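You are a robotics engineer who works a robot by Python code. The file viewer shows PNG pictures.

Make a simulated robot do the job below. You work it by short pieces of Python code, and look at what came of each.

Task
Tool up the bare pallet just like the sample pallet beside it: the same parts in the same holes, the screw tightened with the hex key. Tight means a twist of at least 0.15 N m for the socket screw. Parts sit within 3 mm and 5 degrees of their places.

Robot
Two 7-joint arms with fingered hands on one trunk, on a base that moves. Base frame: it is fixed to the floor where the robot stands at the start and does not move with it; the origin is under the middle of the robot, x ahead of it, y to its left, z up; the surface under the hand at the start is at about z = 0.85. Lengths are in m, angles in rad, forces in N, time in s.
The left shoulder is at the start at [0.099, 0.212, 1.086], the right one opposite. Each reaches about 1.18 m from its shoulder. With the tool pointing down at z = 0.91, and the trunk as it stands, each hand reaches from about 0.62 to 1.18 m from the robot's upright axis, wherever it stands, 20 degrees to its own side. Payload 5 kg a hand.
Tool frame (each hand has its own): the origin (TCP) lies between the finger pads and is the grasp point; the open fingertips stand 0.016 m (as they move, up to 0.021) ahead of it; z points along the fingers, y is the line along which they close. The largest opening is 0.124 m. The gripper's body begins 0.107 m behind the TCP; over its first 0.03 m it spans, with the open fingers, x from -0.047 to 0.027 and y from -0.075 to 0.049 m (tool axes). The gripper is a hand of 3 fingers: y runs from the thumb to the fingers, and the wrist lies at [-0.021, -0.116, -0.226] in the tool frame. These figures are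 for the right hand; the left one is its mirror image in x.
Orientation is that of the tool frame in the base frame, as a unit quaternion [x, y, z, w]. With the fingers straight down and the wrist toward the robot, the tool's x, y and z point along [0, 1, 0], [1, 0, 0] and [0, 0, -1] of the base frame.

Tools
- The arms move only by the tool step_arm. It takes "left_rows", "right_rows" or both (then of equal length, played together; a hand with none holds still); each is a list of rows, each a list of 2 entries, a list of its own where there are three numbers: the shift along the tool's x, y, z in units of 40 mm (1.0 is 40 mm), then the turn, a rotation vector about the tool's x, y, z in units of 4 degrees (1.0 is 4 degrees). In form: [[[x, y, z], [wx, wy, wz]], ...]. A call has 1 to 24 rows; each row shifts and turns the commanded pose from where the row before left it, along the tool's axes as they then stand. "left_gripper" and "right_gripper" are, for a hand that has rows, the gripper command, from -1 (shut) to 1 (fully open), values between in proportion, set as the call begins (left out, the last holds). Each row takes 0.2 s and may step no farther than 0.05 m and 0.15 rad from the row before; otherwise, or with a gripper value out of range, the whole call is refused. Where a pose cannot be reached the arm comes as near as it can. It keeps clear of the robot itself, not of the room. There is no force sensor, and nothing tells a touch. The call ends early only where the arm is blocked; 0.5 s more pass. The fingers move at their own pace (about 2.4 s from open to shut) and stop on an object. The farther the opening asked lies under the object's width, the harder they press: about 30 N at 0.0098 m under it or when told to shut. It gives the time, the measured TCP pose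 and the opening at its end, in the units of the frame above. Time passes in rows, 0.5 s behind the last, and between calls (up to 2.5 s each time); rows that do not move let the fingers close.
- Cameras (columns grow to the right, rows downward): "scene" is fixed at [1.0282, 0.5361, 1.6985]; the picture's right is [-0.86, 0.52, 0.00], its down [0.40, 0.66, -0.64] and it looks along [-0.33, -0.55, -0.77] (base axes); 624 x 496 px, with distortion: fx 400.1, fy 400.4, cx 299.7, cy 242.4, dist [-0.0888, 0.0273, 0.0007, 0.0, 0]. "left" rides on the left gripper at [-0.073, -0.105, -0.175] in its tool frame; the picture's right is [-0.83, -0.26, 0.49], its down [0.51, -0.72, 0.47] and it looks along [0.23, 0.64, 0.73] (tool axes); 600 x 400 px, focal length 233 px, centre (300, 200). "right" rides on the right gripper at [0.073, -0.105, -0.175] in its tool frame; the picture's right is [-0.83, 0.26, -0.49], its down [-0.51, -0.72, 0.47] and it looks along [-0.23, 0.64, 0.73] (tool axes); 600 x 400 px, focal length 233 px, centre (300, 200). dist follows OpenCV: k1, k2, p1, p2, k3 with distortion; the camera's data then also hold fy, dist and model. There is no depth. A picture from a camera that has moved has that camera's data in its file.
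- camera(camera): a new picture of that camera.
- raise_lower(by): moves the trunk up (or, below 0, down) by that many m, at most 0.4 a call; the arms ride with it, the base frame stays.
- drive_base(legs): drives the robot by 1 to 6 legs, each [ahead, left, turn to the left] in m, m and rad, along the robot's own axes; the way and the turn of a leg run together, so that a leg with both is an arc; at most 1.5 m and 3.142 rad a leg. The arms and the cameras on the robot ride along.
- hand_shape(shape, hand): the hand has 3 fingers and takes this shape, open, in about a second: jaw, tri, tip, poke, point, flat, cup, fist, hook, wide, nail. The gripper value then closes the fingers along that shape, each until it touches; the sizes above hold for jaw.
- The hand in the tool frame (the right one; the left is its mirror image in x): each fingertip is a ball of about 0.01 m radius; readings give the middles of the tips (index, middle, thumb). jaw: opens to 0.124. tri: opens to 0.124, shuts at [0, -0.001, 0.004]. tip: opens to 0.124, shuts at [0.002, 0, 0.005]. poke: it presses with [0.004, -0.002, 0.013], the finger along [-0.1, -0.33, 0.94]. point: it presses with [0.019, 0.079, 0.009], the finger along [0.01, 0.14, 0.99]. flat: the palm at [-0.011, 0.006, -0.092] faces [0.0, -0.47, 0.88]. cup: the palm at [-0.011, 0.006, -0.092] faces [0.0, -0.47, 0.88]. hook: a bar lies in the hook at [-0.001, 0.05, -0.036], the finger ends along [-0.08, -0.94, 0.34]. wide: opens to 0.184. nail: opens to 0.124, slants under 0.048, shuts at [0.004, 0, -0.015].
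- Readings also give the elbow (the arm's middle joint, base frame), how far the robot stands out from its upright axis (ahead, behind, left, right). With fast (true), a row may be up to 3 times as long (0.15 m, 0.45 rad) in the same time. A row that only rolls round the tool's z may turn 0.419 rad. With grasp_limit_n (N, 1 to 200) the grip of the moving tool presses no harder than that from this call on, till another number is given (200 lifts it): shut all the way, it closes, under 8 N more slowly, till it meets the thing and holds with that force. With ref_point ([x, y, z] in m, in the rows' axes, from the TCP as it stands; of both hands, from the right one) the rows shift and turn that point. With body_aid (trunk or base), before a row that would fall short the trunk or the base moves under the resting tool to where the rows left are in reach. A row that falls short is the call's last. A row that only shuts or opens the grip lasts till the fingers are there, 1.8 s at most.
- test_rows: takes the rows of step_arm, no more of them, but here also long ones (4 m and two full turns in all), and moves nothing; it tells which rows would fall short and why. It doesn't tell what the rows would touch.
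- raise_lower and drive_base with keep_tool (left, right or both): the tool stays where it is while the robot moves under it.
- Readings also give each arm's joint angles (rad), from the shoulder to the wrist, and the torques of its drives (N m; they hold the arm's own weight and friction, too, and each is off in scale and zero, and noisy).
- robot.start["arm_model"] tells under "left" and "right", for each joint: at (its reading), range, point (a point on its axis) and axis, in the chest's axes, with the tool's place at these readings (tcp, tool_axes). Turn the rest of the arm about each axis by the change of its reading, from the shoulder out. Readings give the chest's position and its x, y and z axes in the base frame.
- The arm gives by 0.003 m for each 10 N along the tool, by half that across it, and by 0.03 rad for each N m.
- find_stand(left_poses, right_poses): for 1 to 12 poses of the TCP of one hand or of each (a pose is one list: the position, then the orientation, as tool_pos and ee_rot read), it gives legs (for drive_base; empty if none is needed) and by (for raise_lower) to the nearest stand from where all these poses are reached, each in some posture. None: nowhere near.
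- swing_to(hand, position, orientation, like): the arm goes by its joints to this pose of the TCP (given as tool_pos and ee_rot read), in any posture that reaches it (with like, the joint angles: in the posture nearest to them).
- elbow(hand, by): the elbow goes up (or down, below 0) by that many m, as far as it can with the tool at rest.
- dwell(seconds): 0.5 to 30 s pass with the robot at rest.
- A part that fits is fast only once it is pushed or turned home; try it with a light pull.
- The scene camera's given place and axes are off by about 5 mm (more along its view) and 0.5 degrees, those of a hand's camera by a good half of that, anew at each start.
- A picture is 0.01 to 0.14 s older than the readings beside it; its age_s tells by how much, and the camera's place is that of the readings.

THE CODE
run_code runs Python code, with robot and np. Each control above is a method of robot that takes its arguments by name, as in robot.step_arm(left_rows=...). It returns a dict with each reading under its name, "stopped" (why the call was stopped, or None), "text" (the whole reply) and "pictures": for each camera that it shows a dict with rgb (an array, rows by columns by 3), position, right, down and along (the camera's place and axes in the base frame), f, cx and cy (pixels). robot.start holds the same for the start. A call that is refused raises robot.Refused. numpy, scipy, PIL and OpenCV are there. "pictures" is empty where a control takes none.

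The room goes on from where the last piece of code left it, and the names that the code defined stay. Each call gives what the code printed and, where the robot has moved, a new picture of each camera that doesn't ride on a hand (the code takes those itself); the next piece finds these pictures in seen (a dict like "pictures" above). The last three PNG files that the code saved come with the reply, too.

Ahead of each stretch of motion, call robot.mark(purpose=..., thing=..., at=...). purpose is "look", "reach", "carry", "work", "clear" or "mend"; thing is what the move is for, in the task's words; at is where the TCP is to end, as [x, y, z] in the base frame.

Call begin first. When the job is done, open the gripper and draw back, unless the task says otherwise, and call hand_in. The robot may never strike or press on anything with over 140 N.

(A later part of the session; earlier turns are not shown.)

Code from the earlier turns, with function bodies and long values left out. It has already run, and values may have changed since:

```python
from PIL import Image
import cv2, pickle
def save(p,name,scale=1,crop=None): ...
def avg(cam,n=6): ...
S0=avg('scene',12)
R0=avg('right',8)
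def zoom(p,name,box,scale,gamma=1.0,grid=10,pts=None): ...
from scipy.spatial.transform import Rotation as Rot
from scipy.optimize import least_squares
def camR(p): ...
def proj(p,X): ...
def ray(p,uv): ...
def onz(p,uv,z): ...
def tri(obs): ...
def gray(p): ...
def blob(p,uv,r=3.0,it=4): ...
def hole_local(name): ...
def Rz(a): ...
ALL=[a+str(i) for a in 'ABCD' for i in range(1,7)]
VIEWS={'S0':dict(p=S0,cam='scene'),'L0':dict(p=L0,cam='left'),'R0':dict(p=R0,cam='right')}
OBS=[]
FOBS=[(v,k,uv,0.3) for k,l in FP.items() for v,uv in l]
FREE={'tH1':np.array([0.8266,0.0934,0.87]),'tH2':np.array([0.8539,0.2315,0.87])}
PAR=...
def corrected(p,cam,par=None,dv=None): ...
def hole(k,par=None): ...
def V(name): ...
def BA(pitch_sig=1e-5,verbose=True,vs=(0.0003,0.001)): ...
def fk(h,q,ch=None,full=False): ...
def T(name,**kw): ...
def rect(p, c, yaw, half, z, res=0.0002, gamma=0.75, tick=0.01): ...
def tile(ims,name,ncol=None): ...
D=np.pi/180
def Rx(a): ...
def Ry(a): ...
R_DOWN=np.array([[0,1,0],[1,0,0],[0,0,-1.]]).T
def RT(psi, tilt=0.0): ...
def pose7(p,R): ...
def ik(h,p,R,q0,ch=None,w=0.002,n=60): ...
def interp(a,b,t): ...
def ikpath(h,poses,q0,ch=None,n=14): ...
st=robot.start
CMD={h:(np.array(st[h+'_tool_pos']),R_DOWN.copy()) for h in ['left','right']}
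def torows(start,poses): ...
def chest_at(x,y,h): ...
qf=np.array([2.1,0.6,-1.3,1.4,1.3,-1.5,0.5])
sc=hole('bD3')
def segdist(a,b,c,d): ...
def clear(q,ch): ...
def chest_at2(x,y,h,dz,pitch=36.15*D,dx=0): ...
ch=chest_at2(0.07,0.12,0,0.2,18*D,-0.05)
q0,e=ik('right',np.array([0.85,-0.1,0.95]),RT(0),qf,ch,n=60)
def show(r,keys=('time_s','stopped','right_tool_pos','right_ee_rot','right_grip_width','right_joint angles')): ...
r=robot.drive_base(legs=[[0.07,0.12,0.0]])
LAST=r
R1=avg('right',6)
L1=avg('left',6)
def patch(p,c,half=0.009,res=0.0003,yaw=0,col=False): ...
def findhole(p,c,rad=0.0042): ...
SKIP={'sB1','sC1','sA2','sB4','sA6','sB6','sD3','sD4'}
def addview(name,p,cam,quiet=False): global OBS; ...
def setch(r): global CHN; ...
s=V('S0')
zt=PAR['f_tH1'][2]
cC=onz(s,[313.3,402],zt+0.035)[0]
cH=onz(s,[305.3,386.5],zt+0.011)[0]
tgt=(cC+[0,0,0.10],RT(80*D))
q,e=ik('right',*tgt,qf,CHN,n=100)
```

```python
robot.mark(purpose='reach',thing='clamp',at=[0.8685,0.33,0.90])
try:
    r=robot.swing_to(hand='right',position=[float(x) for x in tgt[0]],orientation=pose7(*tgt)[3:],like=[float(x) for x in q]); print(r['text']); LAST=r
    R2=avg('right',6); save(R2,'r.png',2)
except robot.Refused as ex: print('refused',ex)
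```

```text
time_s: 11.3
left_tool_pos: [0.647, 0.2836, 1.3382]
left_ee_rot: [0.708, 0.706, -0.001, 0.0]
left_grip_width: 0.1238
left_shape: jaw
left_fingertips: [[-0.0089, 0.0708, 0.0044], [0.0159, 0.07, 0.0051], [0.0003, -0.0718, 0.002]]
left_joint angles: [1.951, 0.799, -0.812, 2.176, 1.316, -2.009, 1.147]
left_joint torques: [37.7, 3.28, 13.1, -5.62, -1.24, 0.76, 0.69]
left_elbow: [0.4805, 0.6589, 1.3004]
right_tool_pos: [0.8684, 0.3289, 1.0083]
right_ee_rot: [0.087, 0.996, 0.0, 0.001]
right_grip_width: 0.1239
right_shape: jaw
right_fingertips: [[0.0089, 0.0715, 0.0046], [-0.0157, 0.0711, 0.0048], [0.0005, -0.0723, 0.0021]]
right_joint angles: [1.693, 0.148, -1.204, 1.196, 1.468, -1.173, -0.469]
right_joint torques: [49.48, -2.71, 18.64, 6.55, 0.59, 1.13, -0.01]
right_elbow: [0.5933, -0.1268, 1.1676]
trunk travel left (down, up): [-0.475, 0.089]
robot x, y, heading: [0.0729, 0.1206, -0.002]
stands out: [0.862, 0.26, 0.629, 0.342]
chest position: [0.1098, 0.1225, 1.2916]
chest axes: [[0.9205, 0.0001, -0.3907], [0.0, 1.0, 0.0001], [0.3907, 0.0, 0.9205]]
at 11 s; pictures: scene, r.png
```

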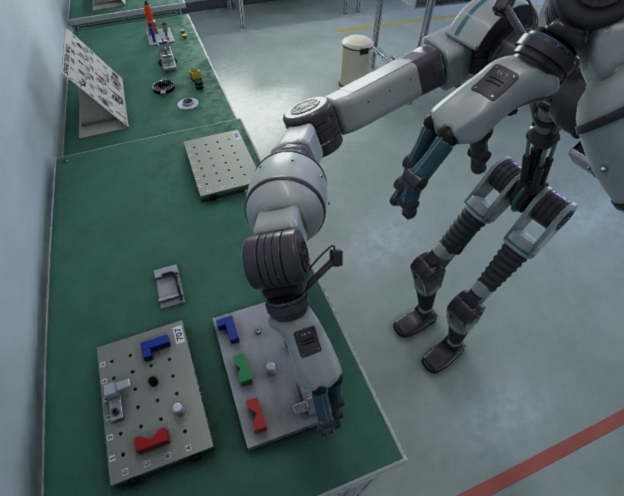

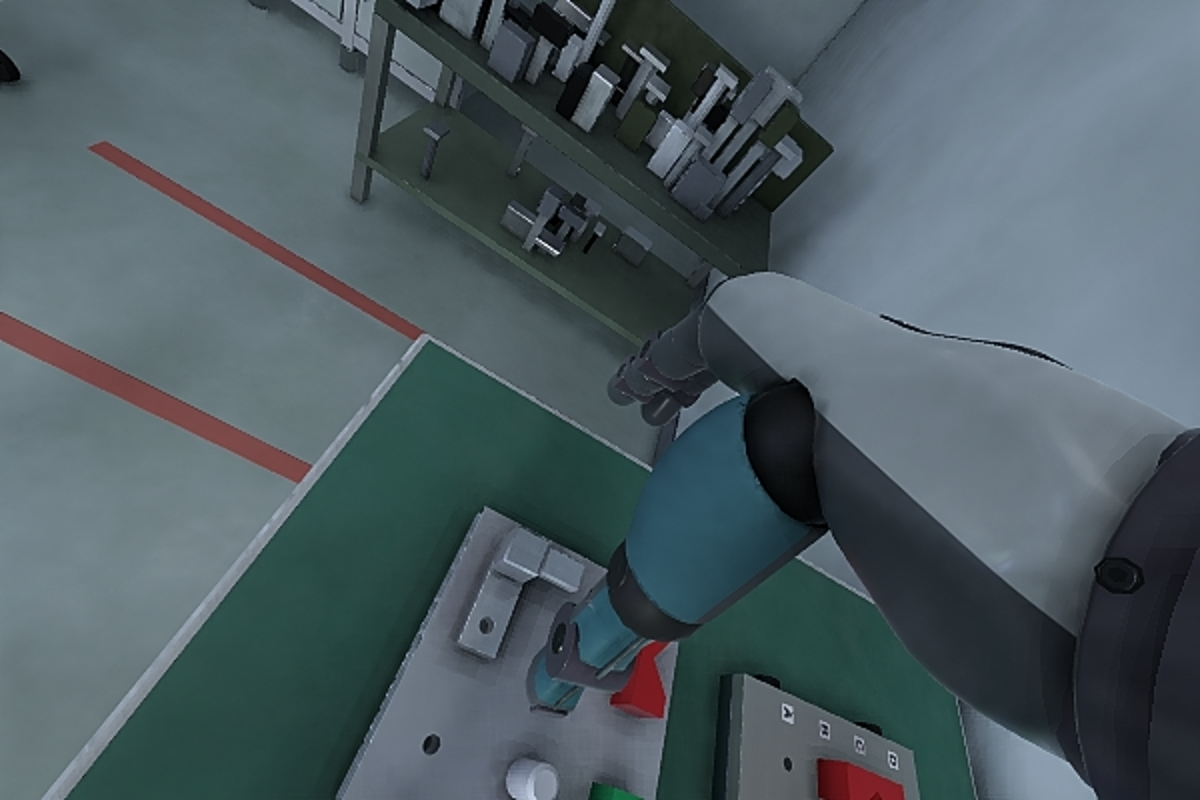

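```python
setch(LAST)
addview('R2',R2,'right')
print(R2['position'],np.array(LAST['right_tool_pos'])+Rot.from_quat(LAST['right_ee_rot']).as_matrix()@[0.073,-0.105,-0.175])
zoom(R2,'a.png',(220,248,305,338),12,0.8,5)
zoom(R1,'b.png',(0,88,62,142),16,0.8,5)
zoom(S0,'c.png',(288,372,328,420),20,1.0,5)
```

```text
R2 2 sA1 tH2 r 0.004
[0.7779 0.2384 1.1812] [0.778  0.2382 1.1831]
at 11 s; pictures: a.png, b.png, c.png
```

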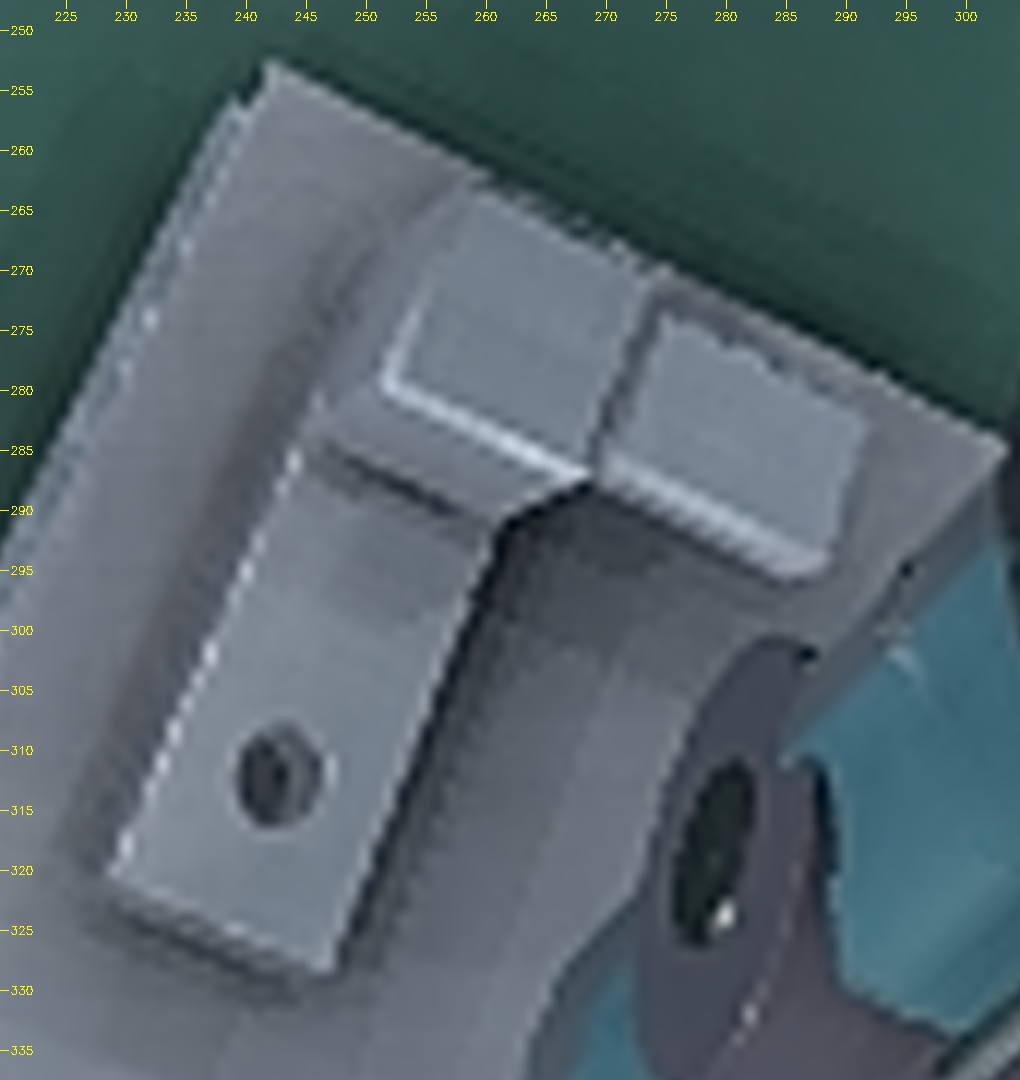

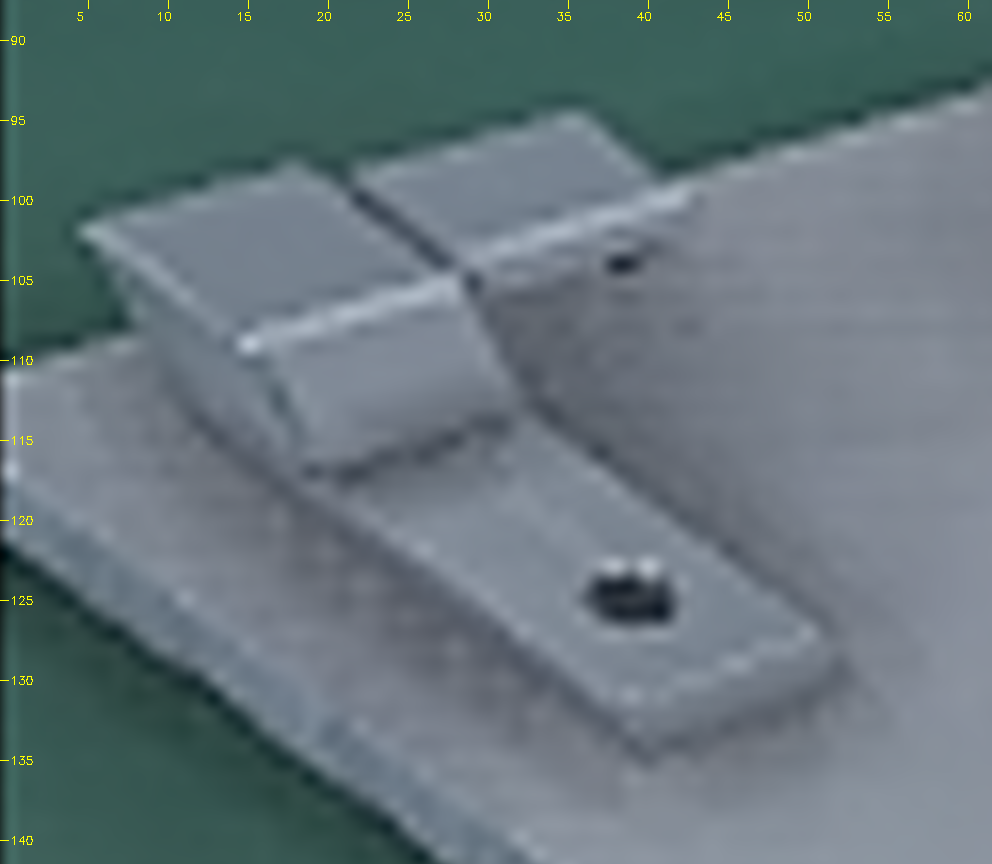

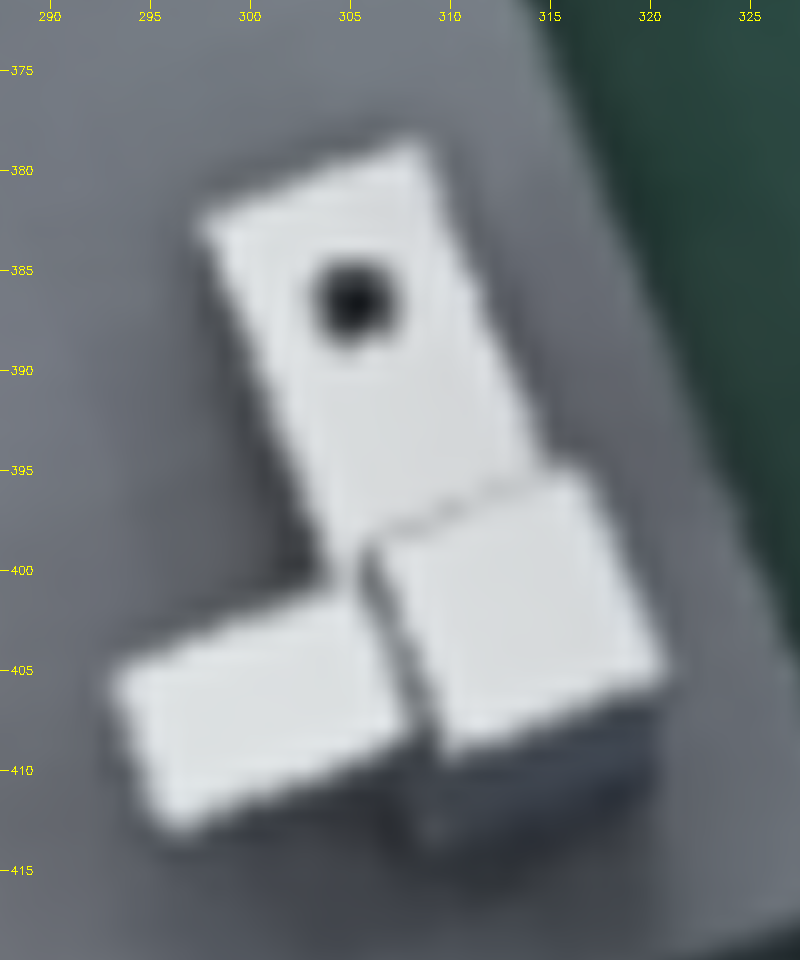

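```python
def addfree(k,**kw):
    global FOBS
    FOBS=[o for o in FOBS if not(o[1]==k and o[0] in kw)]
    for v,uv in kw.items(): FOBS.append((v,k,np.array(uv,float),0.35))
    if k not in FREE: FREE[k]=tri([(V(o[0]),o[2]) for o in FOBS if o[1]==k])[0]
addfree('cHole',S0=blob(S0,(305.3,386.5),3),R2=(242.8,312.0),R1=(39.0,124.5))
addfree('cB1',S0=(308.7,378.0),R2=(228.3,320.3),R1=(38.2,131.6))
addfree('cB2',S0=(297.2,382.4),R2=(247,328.8),R1=(51,127))
addfree('cT1',S0=(316.7,394.5),R2=(251.2,279.8),R1=(14.5,109.3))
addfree('cT2',S0=(306,398.6),R2=(268.6,287.3),R1=(28.5,105))
addfree('cT3',S0=(321.2,405.3),R2=(258.7,262.6),R1=(4.3,101.8))
addfree('cT4',S0=(309.8,409.6),R2=(274,270.2),R1=(18,97.3))
addfree('cA1',S0=(292.8,405.2),R2=(288.2,294.5),R1=(43,99.7))
addfree('cA2',S0=(295.8,413.8),R2=(291.8,282.3),R1=(35.5,94.2))
d=BA(vs=(0.0007,0.0015))
h=PAR['f_cHole']; tc=np.mean([PAR['f_cT%d'%i] for i in range(1,5)],0); a=np.arctan2(*(tc-h)[1::-1]); print(h,tc,a/D)
for k in FREE:
    if k[0]=='c': print(k,(Rz(-a)@(PAR['f_'+k]-[h[0],h[1],PAR['f_tH2'][2]])*1000).round(1))
```

```text
scene [ 0.0004  0.0013  0.0036  0.0032 -0.0002 -0.0065] +- [0.0024 0.002  0.0022 0.0009 0.0023 0.0027]
left [ 0.001  -0.0014  0.001  -0.0017  0.0017  0.0004] +- [0.0018 0.0017 0.0021 0.0026 0.0026 0.0024]
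right [-0.0007 -0.0025  0.0001 -0.0024  0.0032  0.0026] +- [0.0014 0.0015 0.002  0.0018 0.0022 0.002 ]
b [ 0.7208 -0.4901  0.8766 -0.1712] +- [0.0018 0.0012 0.0024 0.0028]
s [ 1.1538  0.1351  0.8766 -0.1573] +- [0.0012 0.0019 0.0024 0.0027]
pitch [0.04] +- [0.]
f_tH1 [0.8259 0.0923 0.872 ] +- [0.001  0.0013 0.0024]
f_tH2 [0.8517 0.2298 0.872 ] +- [0.001  0.0013 0.0024]
f_cHole [0.8626 0.289  0.8845] +- [0.0011 0.0014 0.0025]
f_cB1 [0.8478 0.2774 0.8849] +- [0.0011 0.0014 0.0025]
f_cB2 [0.872 0.273 0.884] +- [0.0011 0.0014 0.0025]
f_cT1 [0.8564 0.3209 0.9074] +- [0.0011 0.0014 0.0025]
f_cT2 [0.8796 0.3172 0.908 ] +- [0.0011 0.0014 0.0025]
f_cT3 [0.8606 0.3433 0.9075] +- [0.0011 0.0014 0.0025]
f_cT4 [0.883  0.3395 0.9081] +- [0.0011 0.0015 0.0025]
f_cA1 [0.9077 0.3151 0.907 ] +- [0.0012 0.0015 0.0025]
f_cA2 [0.9106 0.3316 0.9069] +- [0.0012 0.0015 0.0025]
{'S0': 0.1, 'R0': 0.13, 'L0': 0.11, 'R1': 0.13, 'L1': 0.08, 'R2': 0.16}
[0.8626 0.289  0.8845] [0.8699 0.3302 0.9077] 79.93844077473551
cHole [ 0.   0.  12.5]
cB1 [-14.   12.5  12.9]
cB2 [-14.2 -12.1  12. ]
cT1 [30.3 11.7 35.4]
cT2 [ 30.7 -11.8  36. ]
cT3 [53.1 11.5 35.4]
cT4 [ 53.3 -11.3  36. ]
cA1 [ 33.5 -39.9  35. ]
cA2 [ 50.4 -39.8  34.8]
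at 11 s; pictures: none, as the robot has not moved
```

```python
CMD['right']=(np.array(tgt[0]),tgt[1].copy())
LOG=[]
def meas(r=None,h='right'):
    r=r or LAST
    return np.array(r[h+'_tool_pos']),Rot.from_quat(r[h+'_ee_rot']).as_matrix()
def grip(w): return float(np.clip(2*w/0.124-1,-1,1))
def play(poses,g=None,h='right',quiet=False,**kw):
    global LAST
    poses=list(poses); first=True
    while poses:
        chunk,poses=poses[:24],poses[24:]
        a={h+'_rows':torows(CMD[h],chunk)}
        if g is not None and first: a[h+'_gripper']=g
        r=robot.step_arm(**a,**kw); first=False; LAST=r
        CMD[h]=(np.array(chunk[-1][0],float),chunk[-1][1].copy())
        if r['stopped']: print('STOPPED',r['stopped']); print(r['text']); break
    p,R=meas(r,h); LOG.append((CMD[h],r))
    if not quiet:
        print('t',r['time_s'],'pos',p,'err mm',((p-CMD[h][0])*1000).round(1),'rot err',Rot.from_matrix(R@CMD[h][1].T).as_rotvec().round(4),'w',r[h+'_grip_width'])
        print('  q',r[h+'_joint angles'],'tau',r[h+'_joint torques'],'tips',r[h+'_fingertips'])
    return r
def line(a,b,v=0.04,w=0.12,n=None,ease=True):
    dist=np.linalg.norm(np.array(b[0])-a[0]); ang=Rot.from_matrix(b[1]@a[1].T).magnitude()
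    k=1.5 if ease else 1
    n=n or max(1,int(np.ceil(k*max(dist/v,ang/w)-1e-9)))
    t=np.arange(1,n+1)/n
    if ease: t=3*t*t-2*t**3
    return [interp(a,b,x) for x in t]
def go(p,R=None,g=None,v=0.04,w=0.12,n=None,ease=True,**kw):
    R=CMD['right'][1] if R is None else R
    return play(line(CMD['right'],(np.array(p,float),R),v,w,n,ease),g,**kw)
r=robot.hand_shape(shape='tri',hand='right'); print(r['right_fingertips'],r['right_grip_width'])
Rg=RT(a)
r=go([tc[0],tc[1],0.935],Rg,g=grip(0.045),n=8)
R3=avg('right',6); save(R3,'r.png',2)
```

```text
[[0.0121, 0.0712, 0.0038], [-0.0131, 0.0725, 0.0045], [0.0005, -0.0723, 0.0021]] 0.1222
t 14.2 pos [0.8697 0.3297 0.9348] err mm [-0.2 -0.5 -0.2] rot err [-0.0002 -0.002   0.0014] w 0.0446
  q [1.611, 0.136, -1.218, 1.155, 1.426, -1.114, -0.525] tau [49.43, -2.94, 18.26, 8.09, 0.63, 1.09, 0.01] tips [[0.0117, 0.0306, 0.0051], [-0.0127, 0.0318, 0.0052], [0.0001, -0.0319, 0.0026]]
at 14 s; pictures: scene, r.png
```

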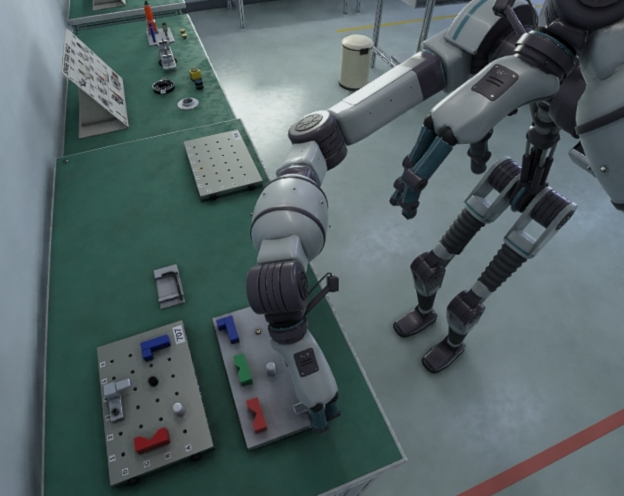

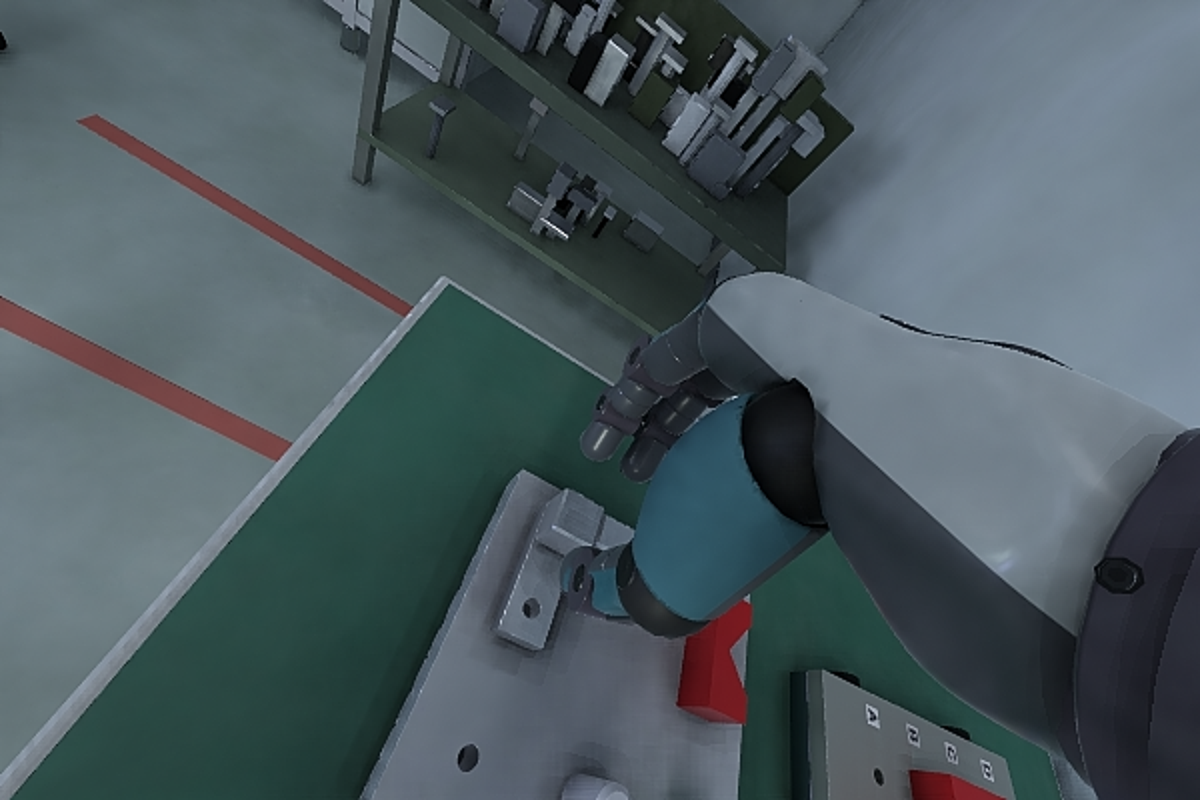

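```python
def box(x0,x1,y0,y1,z0,z1):
    E=[]
    for z in (z0,z1): E+=[((x0,y0,z),(x1,y0,z)),((x1,y0,z),(x1,y1,z)),((x1,y1,z),(x0,y1,z)),((x0,y1,z),(x0,y0,z))]
    E+=[((x,y,z0),(x,y,z1)) for x in (x0,x1) for y in (y0,y1)]
    return E
def circ(x,y,z,r,n=24):
    t=np.linspace(0,2*np.pi,n+1); Pp=[(x+r*np.cos(u),y+r*np.sin(u),z) for u in t]; return list(zip(Pp[:-1],Pp[1:]))
M_CL=np.array(box(-14,54,-12,12,0,12)+box(30,54,-12,12,12,36)+circ(0,0,12,4.2))/1000
def overlay(p,name,boxp,scale,models=(),balls=(),gamma=0.8,grid=10,ret=False):
    zoom(p,'_t.png',boxp,scale,gamma,grid); im=np.array(Image.open('_t.png')); import os; os.remove('_t.png')
    f=lambda uv:((np.asarray(uv)-boxp[:2]+0.5)*scale-0.5)
    for E,pos,R in models:
        for e in E:
            u=f(proj(p,e@R.T+pos)); cv2.line(im,tuple((u[0]*16).astype(int).tolist()),tuple((u[1]*16).astype(int).tolist()),(255,0,255),1,cv2.LINE_AA,4)
    for c,rad in balls:
        dd=c-p['position']; dd=dd/np.linalg.norm(dd); e1=np.cross(dd,[0.3,0.2,1]); e1/=np.linalg.norm(e1); e2=np.cross(dd,e1)
        t=np.linspace(0,2*np.pi,40)[:,None]; u=f(proj(p,c+rad*(np.cos(t)*e1+np.sin(t)*e2)))
        cv2.polylines(im,[(u*16).astype(np.int32)],True,(0,255,255),1,cv2.LINE_AA,4)
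    if ret: return im
    Image.fromarray(im).save(name)
# nominal mount of the right camera
MT=np.array([0.073,-0.105,-0.175])
def toolof(p):
    R=camR(p)@MR.T; return p['position']-R@MT,R
MRs=[Rot.from_matrix(Rt.T@camR(p)) for p,Rt in [(R0,R_DOWN),(R1,R_DOWN),(R2,RT(80*D)),(R3,Rg)]]
MR=Rot.concatenate(MRs).mean().as_matrix(); print(MR.T,[ (Rot.from_matrix(MR).inv()*m).as_rotvec().round(4) for m in MRs])
print([(Rt.T@(p['position']-pp)).round(4) for p,Rt,pp in [(R0,R_DOWN,np.array(st['right_tool_pos'])),(R2,RT(80*D),tgt[0]),(R3,Rg,CMD['right'][0]),(R3,Rg,meas()[0])]])
addview('R3',R3,'right')
q=V('R3'); tp,tR=toolof(R3)
overlay(q,'a.png',(235,195,345,335),8,[(M_CL,np.array([h[0],h[1],0.872]),Rz(a))],[(tp+tR@np.array(t),0.01) for t in LAST['right_fingertips']])
```

```text
[[-0.8295  0.2631 -0.4926]
 [-0.5082 -0.7214  0.4704]
 [-0.2316  0.6406  0.7321]] [array([0.0001, 0.0026, 0.0021]), array([ 0.0009, -0.0007,  0.0003]), array([-0.0007, -0.0002, -0.0005]), array([-0.0002, -0.0017, -0.0019])]
[array([ 0.0744, -0.1042, -0.1743]), array([ 0.0733, -0.1058, -0.1742]), array([ 0.0735, -0.1058, -0.1765]), array([ 0.0734, -0.1052, -0.1767])]
R3 2 sA1 tH2 r 0.0041
at 14 s; pictures: a.png
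```

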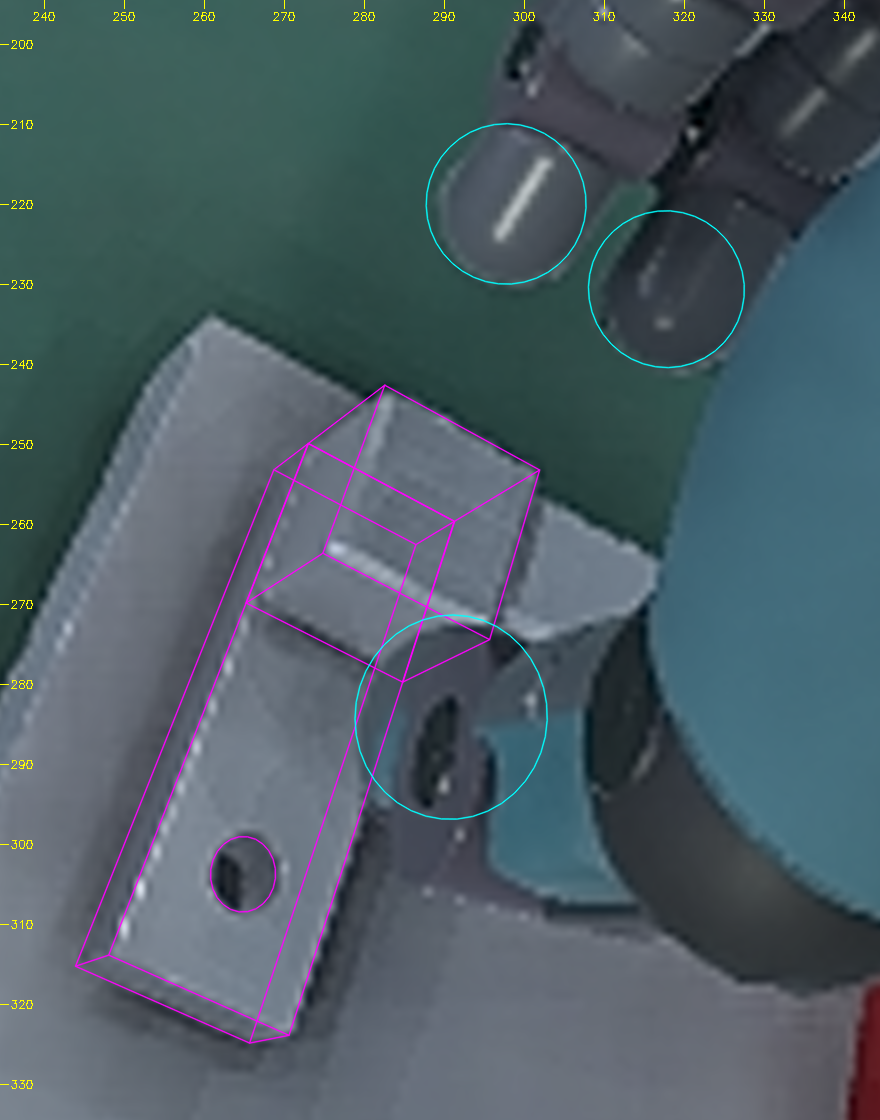

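```python
def fused(p):
    # camera pose from the commanded pose, the tool reading and the picture's own reading
    tp,tR=toolof(p); mp,mR=meas(); cp,cR=CMD['right']
    if np.linalg.norm(mp-cp)<0.003 and Rot.from_matrix(mR@cR.T).magnitude()<0.008:
        P_=0.25*tp+0.25*mp+0.5*cp; R_=Rot.from_matrix([tR,mR,cR]).mean([1,1,1]).as_matrix()
    else:
        P_=(tp+mp)/2; R_=Rot.from_matrix([tR,mR]).mean().as_matrix()
    q=dict(p); q['position']=P_+R_@MT; q['right'],q['down'],q['along']=(R_@MR).T; q['tool']=(P_,R_); q['tips']=np.array(LAST['right_fingertips'])
    return q
def look(name,n=5,quiet=False):
    p=fused(avg('right',n)); addview(name,p,'right',quiet); return p
VIEWS['R3']['p']=fused(R3)
r=go([tc[0],tc[1],0.902],n=5)
r=play([CMD['right']],g=-1)
R4=look('R4'); q=V('R4'); tp,tR=R4['tool']
overlay(q,'a.png',(245,195,345,325),8,[(M_CL,np.array([h[0],h[1],0.872]),Rz(a))],[(tp+tR@np.array(t),0.01) for t in LAST['right_fingertips']])
```

```text
t 15.6 pos [0.8705 0.331  0.9015] err mm [ 0.6  0.8 -0.5] rot err [-0.0002 -0.002   0.0014] w 0.0454
  q [1.581, 0.129, -1.237, 1.126, 1.422, -1.075, -0.555] tau [48.81, -4.01, 17.94, 8.16, 0.74, 1.01, -0.06] tips [[0.0123, 0.0316, 0.0053], [-0.0121, 0.0321, 0.0045], [-0.0009, -0.0328, 0.0038]]
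t 17.1 pos [0.8704 0.3311 0.9016] err mm [ 0.5  0.9 -0.4] rot err [-0.0002 -0.002   0.0014] w 0.0205
  q [1.581, 0.129, -1.237, 1.126, 1.422, -1.075, -0.555] tau [48.42, -3.06, 17.81, 7.86, 0.71, 0.95, -0.09] tips [[0.0118, 0.0194, 0.0053], [-0.0124, 0.0185, 0.0035], [0.0003, -0.0198, 0.0029]]
R4 1 tH2 r 0.0044
at 17 s; pictures: scene, a.png
```

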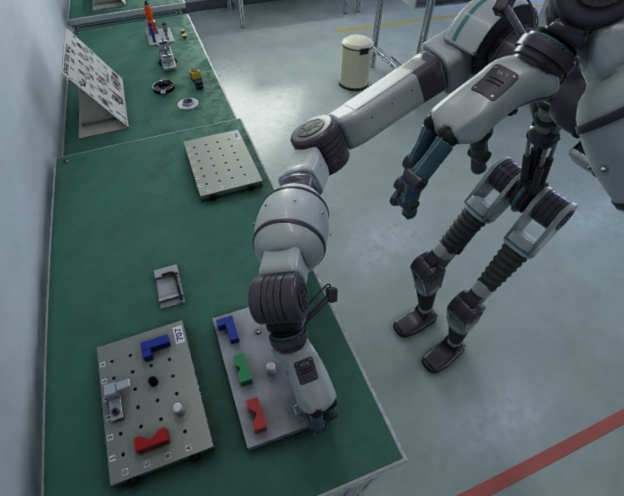

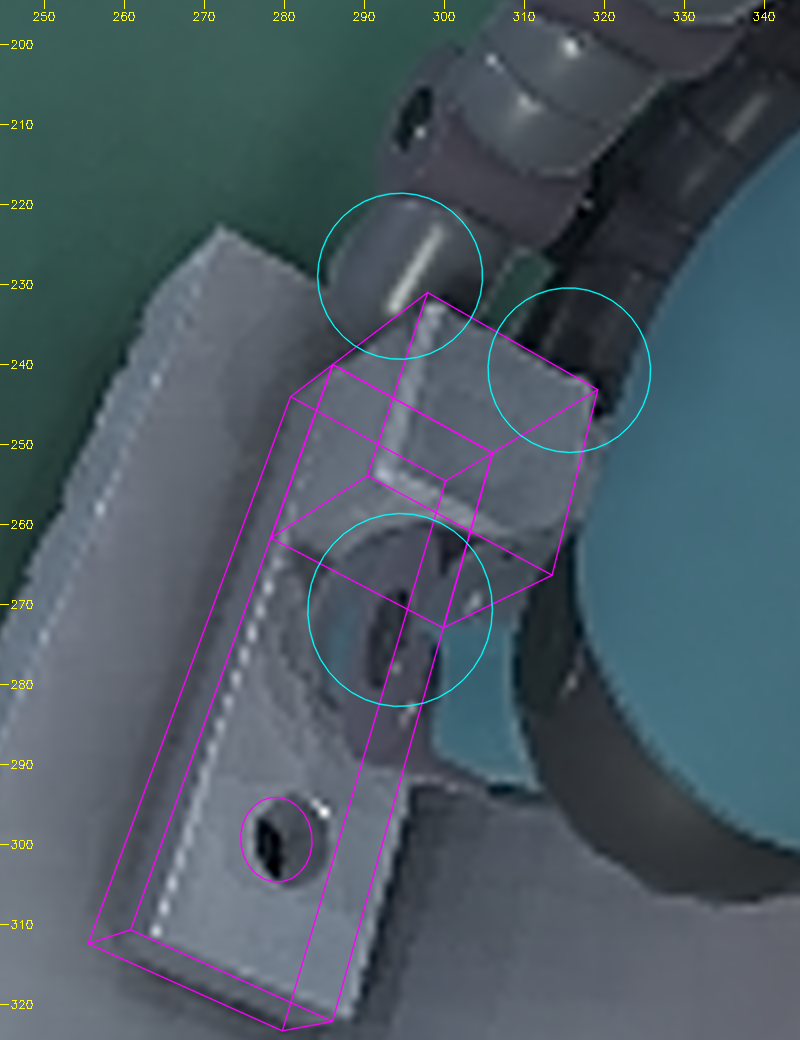

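```python
robot.mark(purpose='carry',thing='clamp',at=[float(x) for x in hole('bD4')+[0,0,0.03]])
r=go(CMD['right'][0]+[0,0,0.05],n=7)
R5=look('R5'); q=V('R5'); tp,tR=R5['tool']
overlay(q,'a.png',(245,195,345,335),8,[(M_CL,np.array([h[0],h[1],0.872+0.05]),Rz(a))])
L5=avg('left',6); S5=avg('scene',6)
zoom(L5,'b.png',(310,190,400,270),10); zoom(S5,'c.png',(280,365,350,435),12)
```

```text
t 18.9 pos [0.8697 0.3284 0.952 ] err mm [-0.2 -1.8 -0. ] rot err [-0.0004 -0.004   0.0014] w 0.0176
  q [1.625, 0.138, -1.21, 1.166, 1.428, -1.129, -0.513] tau [49.76, -2.86, 18.95, 8.32, 0.78, 1.01, 0.01] tips [[0.0118, 0.0194, 0.0053], [-0.0123, 0.0191, 0.0049], [0.0, -0.0185, 0.0031]]
R5 2 sA1 tH2 r 0.004
at 19 s; pictures: scene, a.png, b.png, c.png
```

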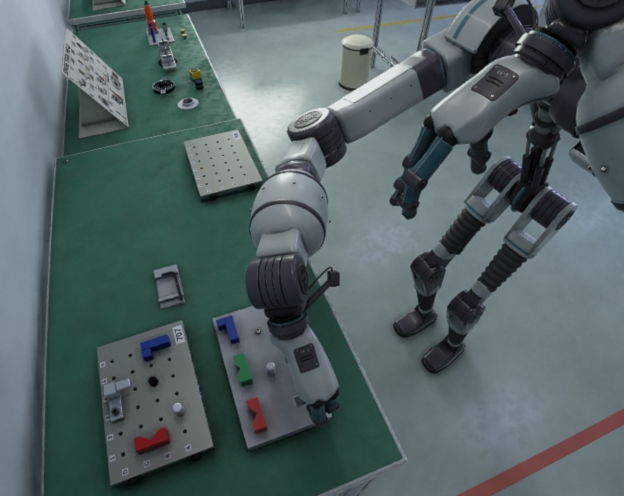

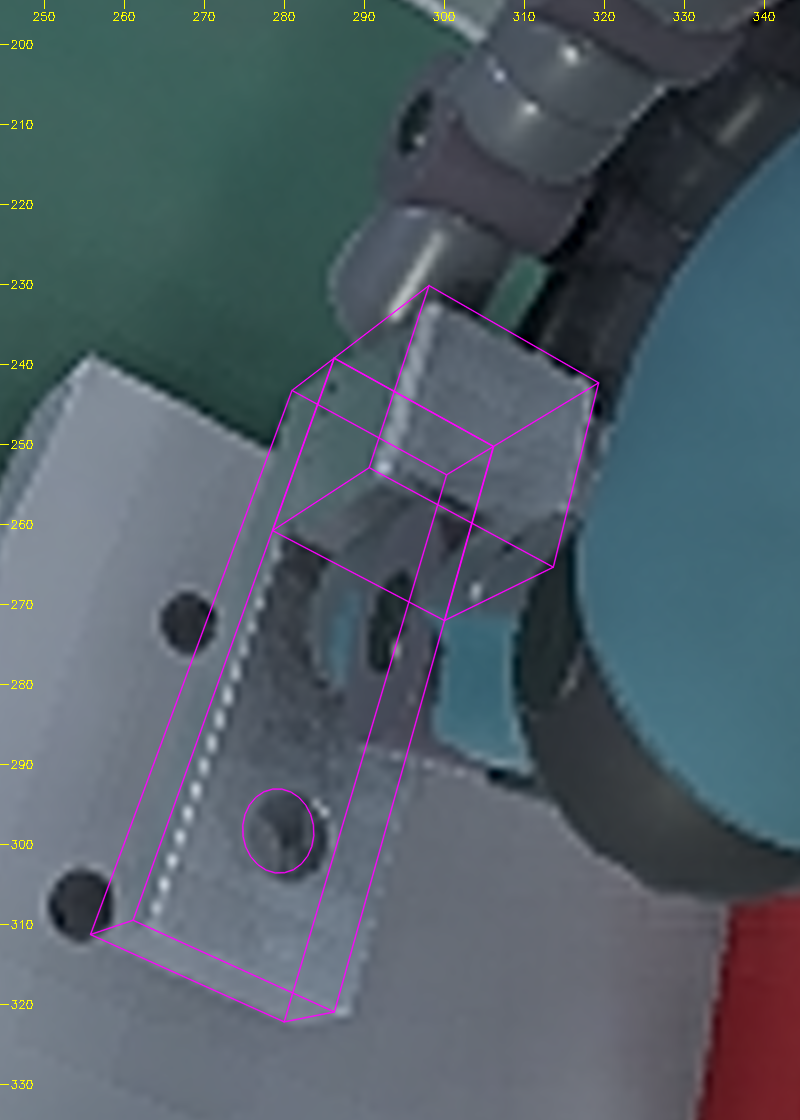

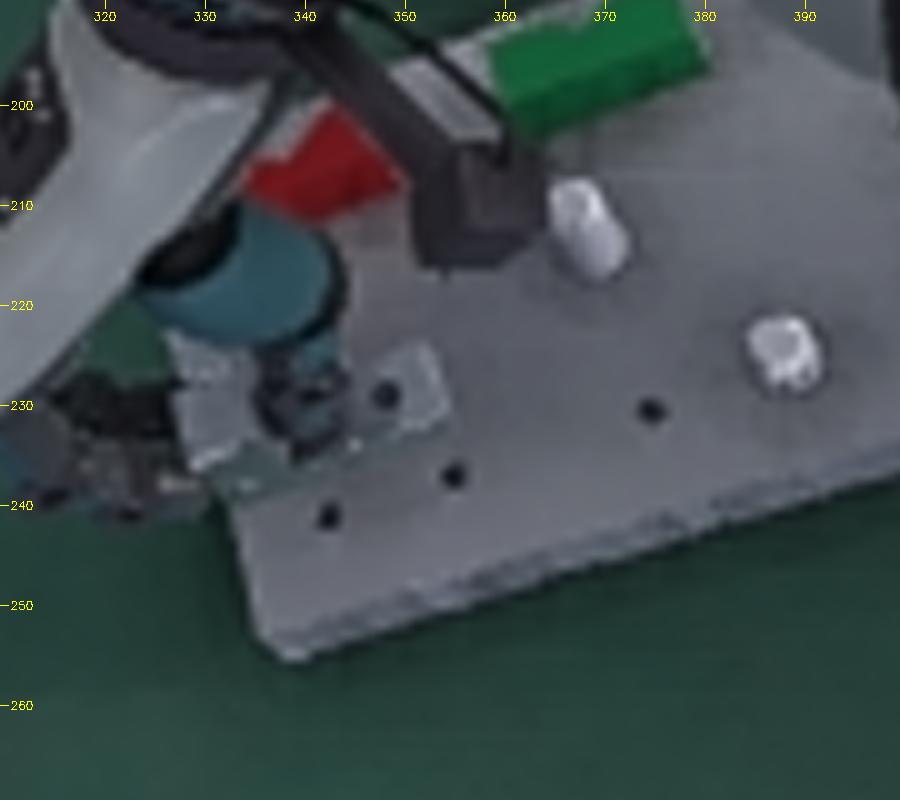

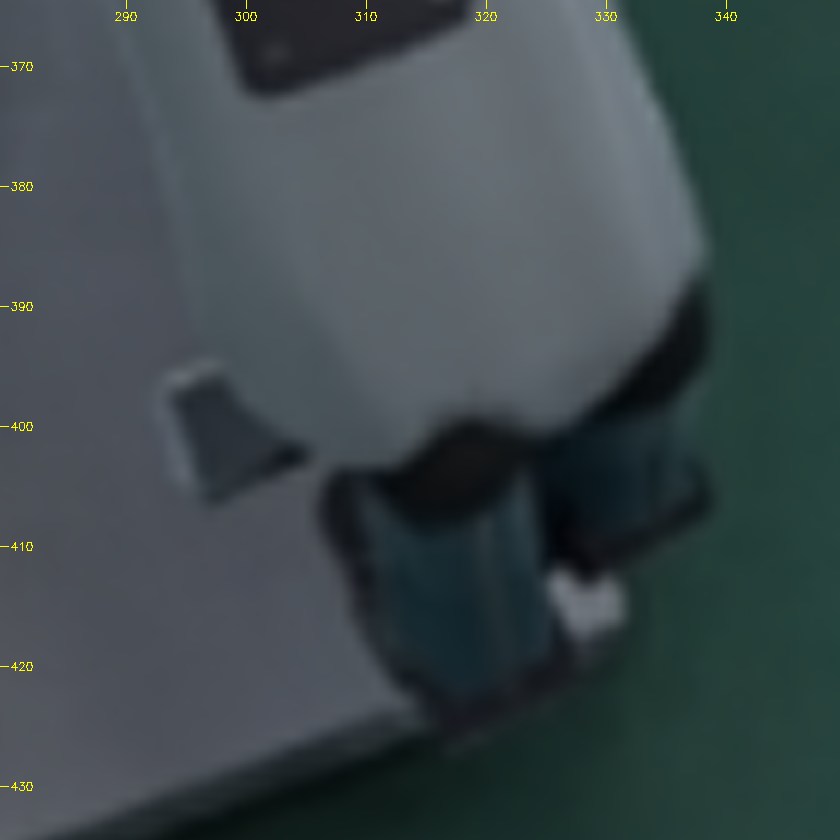

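```python
addview('L5',L5,'left')
q=V('R5')
for k,uv,uvl in [('tC1',(268,272.2),(342.4,241)),('tC2',(254.7,307.5),(355,237))]:
    X=onz(q,uv,0.872)[0]; f=findhole(q,X); print(k,f)
    addfree(k,R5=f[0] if f else blob(R5,uv,4.5),L5=blob(L5,uvl,2))
addfree('cHole',R3=(265.0,303.6))
d=BA(vs=(0.0005,0.0015))
print(np.linalg.norm(PAR['f_tC1']-PAR['f_tC2']))
zoom(R5,'a.png',(255,225,325,328),11,0.8,5)
zoom(R4,'b.png',(255,225,325,328),11,0.8,5)
```

```text
L5 3 sD6 tH1 tH2 r 0.0039
tC1 (array([268.1573, 272.3978]), np.float32(0.004233034))
tC2 (array([254.7821, 307.6712]), np.float32(0.0043120603))
scene [ 0.0005  0.0014  0.0034  0.0031 -0.0001 -0.0065] +- [0.0024 0.0019 0.0021 0.0009 0.0023 0.0026]
left [ 0.0006 -0.0014  0.0007 -0.0017  0.0023  0.0009] +- [0.0017 0.0016 0.002  0.0024 0.0024 0.0022]
right [-0.0012 -0.0025  0.0001 -0.0022  0.0038  0.0027] +- [0.0013 0.0014 0.0019 0.0017 0.0021 0.0019]
b [ 0.7208 -0.4898  0.8767 -0.1713] +- [0.0017 0.0011 0.0024 0.0028]
s [ 1.1539  0.1354  0.8766 -0.1573] +- [0.001  0.0018 0.0024 0.0026]
pitch [0.04] +- [0.]
f_tH1 [0.8259 0.0926 0.872 ] +- [0.0008 0.0012 0.0023]
f_tH2 [0.8517 0.2301 0.872 ] +- [0.0008 0.0012 0.0024]
f_cHole [0.8625 0.2893 0.8842] +- [0.0009 0.0013 0.0025]
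f_cB1 [0.8478 0.2776 0.8848] +- [0.0009 0.0013 0.0025]
f_cB2 [0.872  0.2732 0.884 ] +- [0.0009 0.0013 0.0025]
f_cT1 [0.8564 0.3212 0.9073] +- [0.0009 0.0013 0.0024]
f_cT2 [0.8796 0.3175 0.9079] +- [0.0009 0.0013 0.0025]
f_cT3 [0.8606 0.3436 0.9073] +- [0.0009 0.0013 0.0024]
f_cT4 [0.883  0.3397 0.9079] +- [0.001  0.0013 0.0024]
f_cA1 [0.9077 0.3153 0.9069] +- [0.001  0.0014 0.0024]
f_cA2 [0.9106 0.3319 0.9068] +- [0.001  0.0014 0.0024]
f_tC1 [0.8688 0.3281 0.8746] +- [0.0024 0.0023 0.0063]
f_tC2 [0.8627 0.2895 0.8717] +- [0.0027 0.0018 0.0077]
{'S0': 0.1, 'R0': 0.13, 'L0': 0.11, 'R1': 0.13, 'L1': 0.08, 'R2': 0.15, 'R3': 0.08, 'R4': 0.02, 'R5': 0.01, 'L5': 0.04}
0.03920555964675055
at 19 s; pictures: a.png, b.png
```

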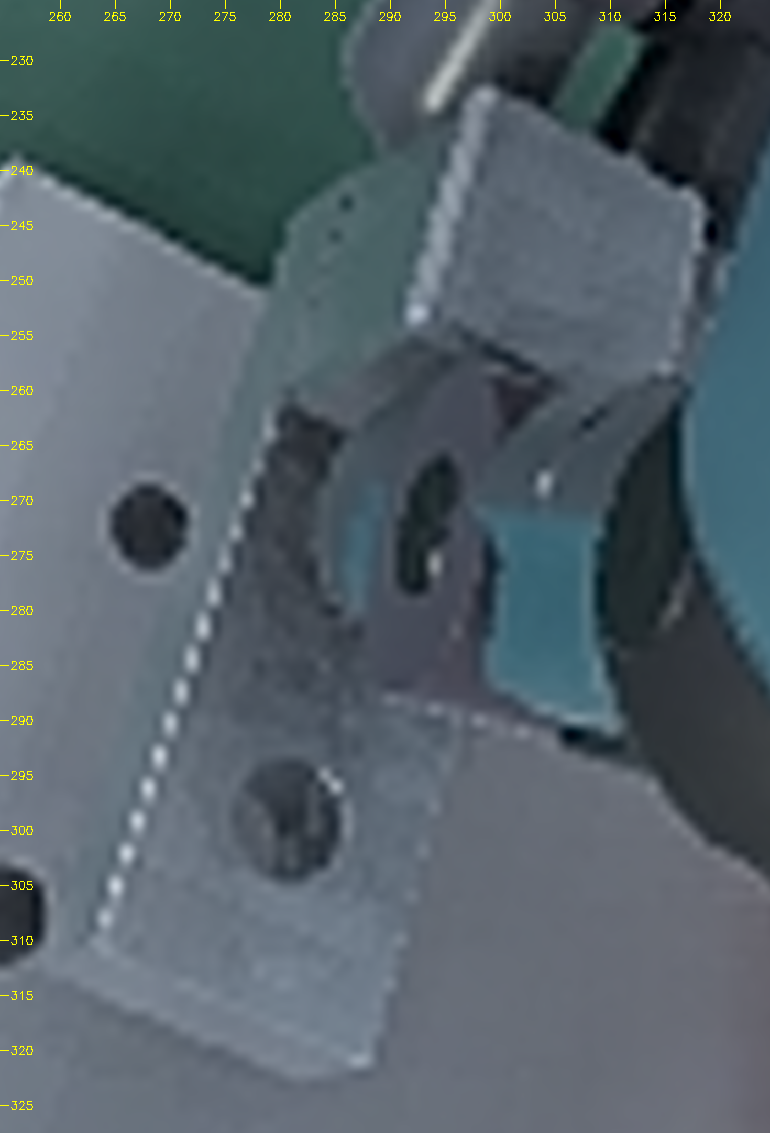

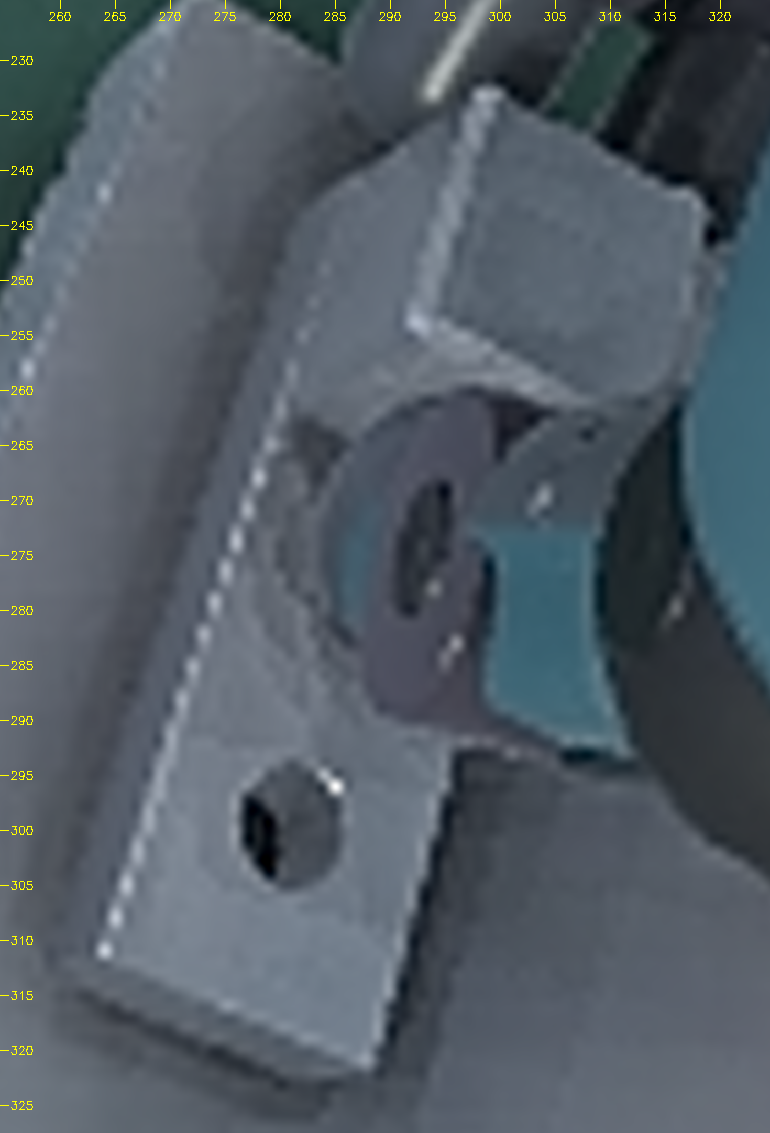

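```python
def handcam():
    # the right camera in the tool frame, with its mount correction
    return corrected(dict(position=MT.copy(),right=MR[:,0],down=MR[:,1],along=MR[:,2],f=R0['f'],cx=300.,cy=200.),'right')
def pnp(p,feats,pos0,R0_,sp=(0.003,0.003,0.0005),sr=(0.02,0.02,0.1)):
    X=np.array([f[0] for f in feats],float)/1000; U=np.array([f[1] for f in feats],float); S=np.array([f[2] if len(f)>2 else 0.4 for f in feats])
    def res(x):
        R=R0_@Rot.from_rotvec(x[3:]).as_matrix()
        return np.r_[((proj(p,X@R.T+pos0+R0_@x[:3])-U)/S[:,None]).ravel(),x[:3]/np.array(sp),x[3:]/np.array(sr)]
    s_=least_squares(res,np.zeros(6),x_scale=0.001); x=s_.x
    print(' d mm',(x[:3]*1000).round(2),'deg',(x[3:]/D).round(2),'res',(s_.fun[:-6].reshape(-1,2)*S[:,None]).round(2).tolist())
    return pos0+R0_@x[:3],R0_@Rot.from_rotvec(x[3:]).as_matrix()
zt=PAR['f_tH2'][2]
c2=onz(V('R5'),(254.78,307.67),zt)[0]; c1=onz(V('R5'),(268.16,272.40),zt)[0]; print(c1,c2,np.linalg.norm(c1-c2),np.arctan2(*(c1-c2)[1::-1])/D)
aC=np.arctan2(*(c1-c2)[1::-1])
tp,tR=R4['tool']
pos0=tR.T@(c2-tp); R0h=tR.T@Rz(aC)
F4=[((0,0,12),(280.8,299.6),0.2),((-13.7,11.7,12),(263.6,311.3)),((-13.7,-11.7,12),(288.3,322)),((30.3,11.7,36),(291.8,254.2)),((53.7,11.7,36),(298.3,232)),((53.7,-11.7,36),(318.8,242.6))]
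F5=[((0,0,12),(280.7,299.0),0.2),((-13.7,11.7,12),(263.4,310.3)),((-13.7,-11.7,12),(288.3,321.6)),((30.3,11.7,36),(291.8,254.0)),((53.7,11.7,36),(298.2,231.9)),((53.7,-11.7,36),(318.7,242.5))]
print(pos0); ih4=pnp(handcam(),F4,pos0,R0h); ih=pnp(handcam(),F5,pos0,R0h); print(ih)
yb=PAR['b'][3]
def tool_for(objp,objR,ih):
    R=objR@ih[1].T; return objp-R@ih[0],R
put=tool_for(hole('bD3'),Rz(yb-90*D),ih); print(put)
def arc(a,b,yaw,lift,n):
    # flowing carry: straight in plan, bowed upward, turning about the vertical by yaw
    t=np.arange(1,n+1)/n; s_=3*t*t-2*t**3; out=[]
    rest=Rot.from_matrix((Rz(yaw)@a[1]).T@b[1]).as_rotvec()
    for u,v in zip(t,s_):
        out.append((a[0]*(1-v)+np.array(b[0])*v+[0,0,lift*np.sin(np.pi*u)],Rz(yaw*v)@a[1]@Rot.from_rotvec(rest*v).as_matrix()))
    return out
def test(poses):
    for i in range(0,len(poses),24):
        pass
    k=int(np.ceil(len(poses)/24)); ps=poses[k-1::k] if (len(poses)%k==0) else poses[k-1::k][:23]+[poses[-1]]
    print(robot.test_rows(right_rows=torows(CMD['right'],ps))['text'][:500])
path=arc(CMD['right'],(put[0]+[0,0,0.05],put[1]),-np.pi,0.04,24)
print(np.abs(np.array(torows(CMD['right'],path))).max(0)); test(path)
```

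```text
[0.8698 0.329  0.872 ] [0.8626 0.2894 0.872 ] 0.04023496480985694 79.77029600372636
[ 0.     -0.0419  0.0301]
 d mm [-0.2  -1.09 -0.14] deg [0.35 0.46 1.78] res [[0.04, 0.13], [-0.03, 0.08], [-0.12, -0.34], [-0.09, -0.09], [-0.07, -0.45], [0.2, 0.23]]
 d mm [ 0.16 -0.98 -0.37] deg [0.19 0.78 1.37] res [[0.04, 0.21], [0.05, 0.34], [-0.31, -0.47], [-0.1, -0.4], [0.08, -0.61], [0.26, 0.17]]
(array([-0.001 , -0.0418,  0.0305]), array([[ 0.0203,  0.9998, -0.0046],
       [ 0.9997, -0.0202,  0.0132],
       [ 0.0131, -0.0049, -0.9999]]))
(array([ 0.7766, -0.5211,  0.9077]), array([[ 0.9817, -0.1903, -0.007 ],
       [-0.1904, -0.9816, -0.0121],
       [-0.0046,  0.0132, -0.9999]]))
[[1.3314 0.8949 0.1312]
 [0.0075 0.028  2.8202]]
every row is in reach
right fingertips at the last pose, as now bent (base frame): [[0.785, -0.542, 0.953], [0.761, -0.538, 0.953], [0.78, -0.503, 0.955]]
at 19 s; pictures: scene
```

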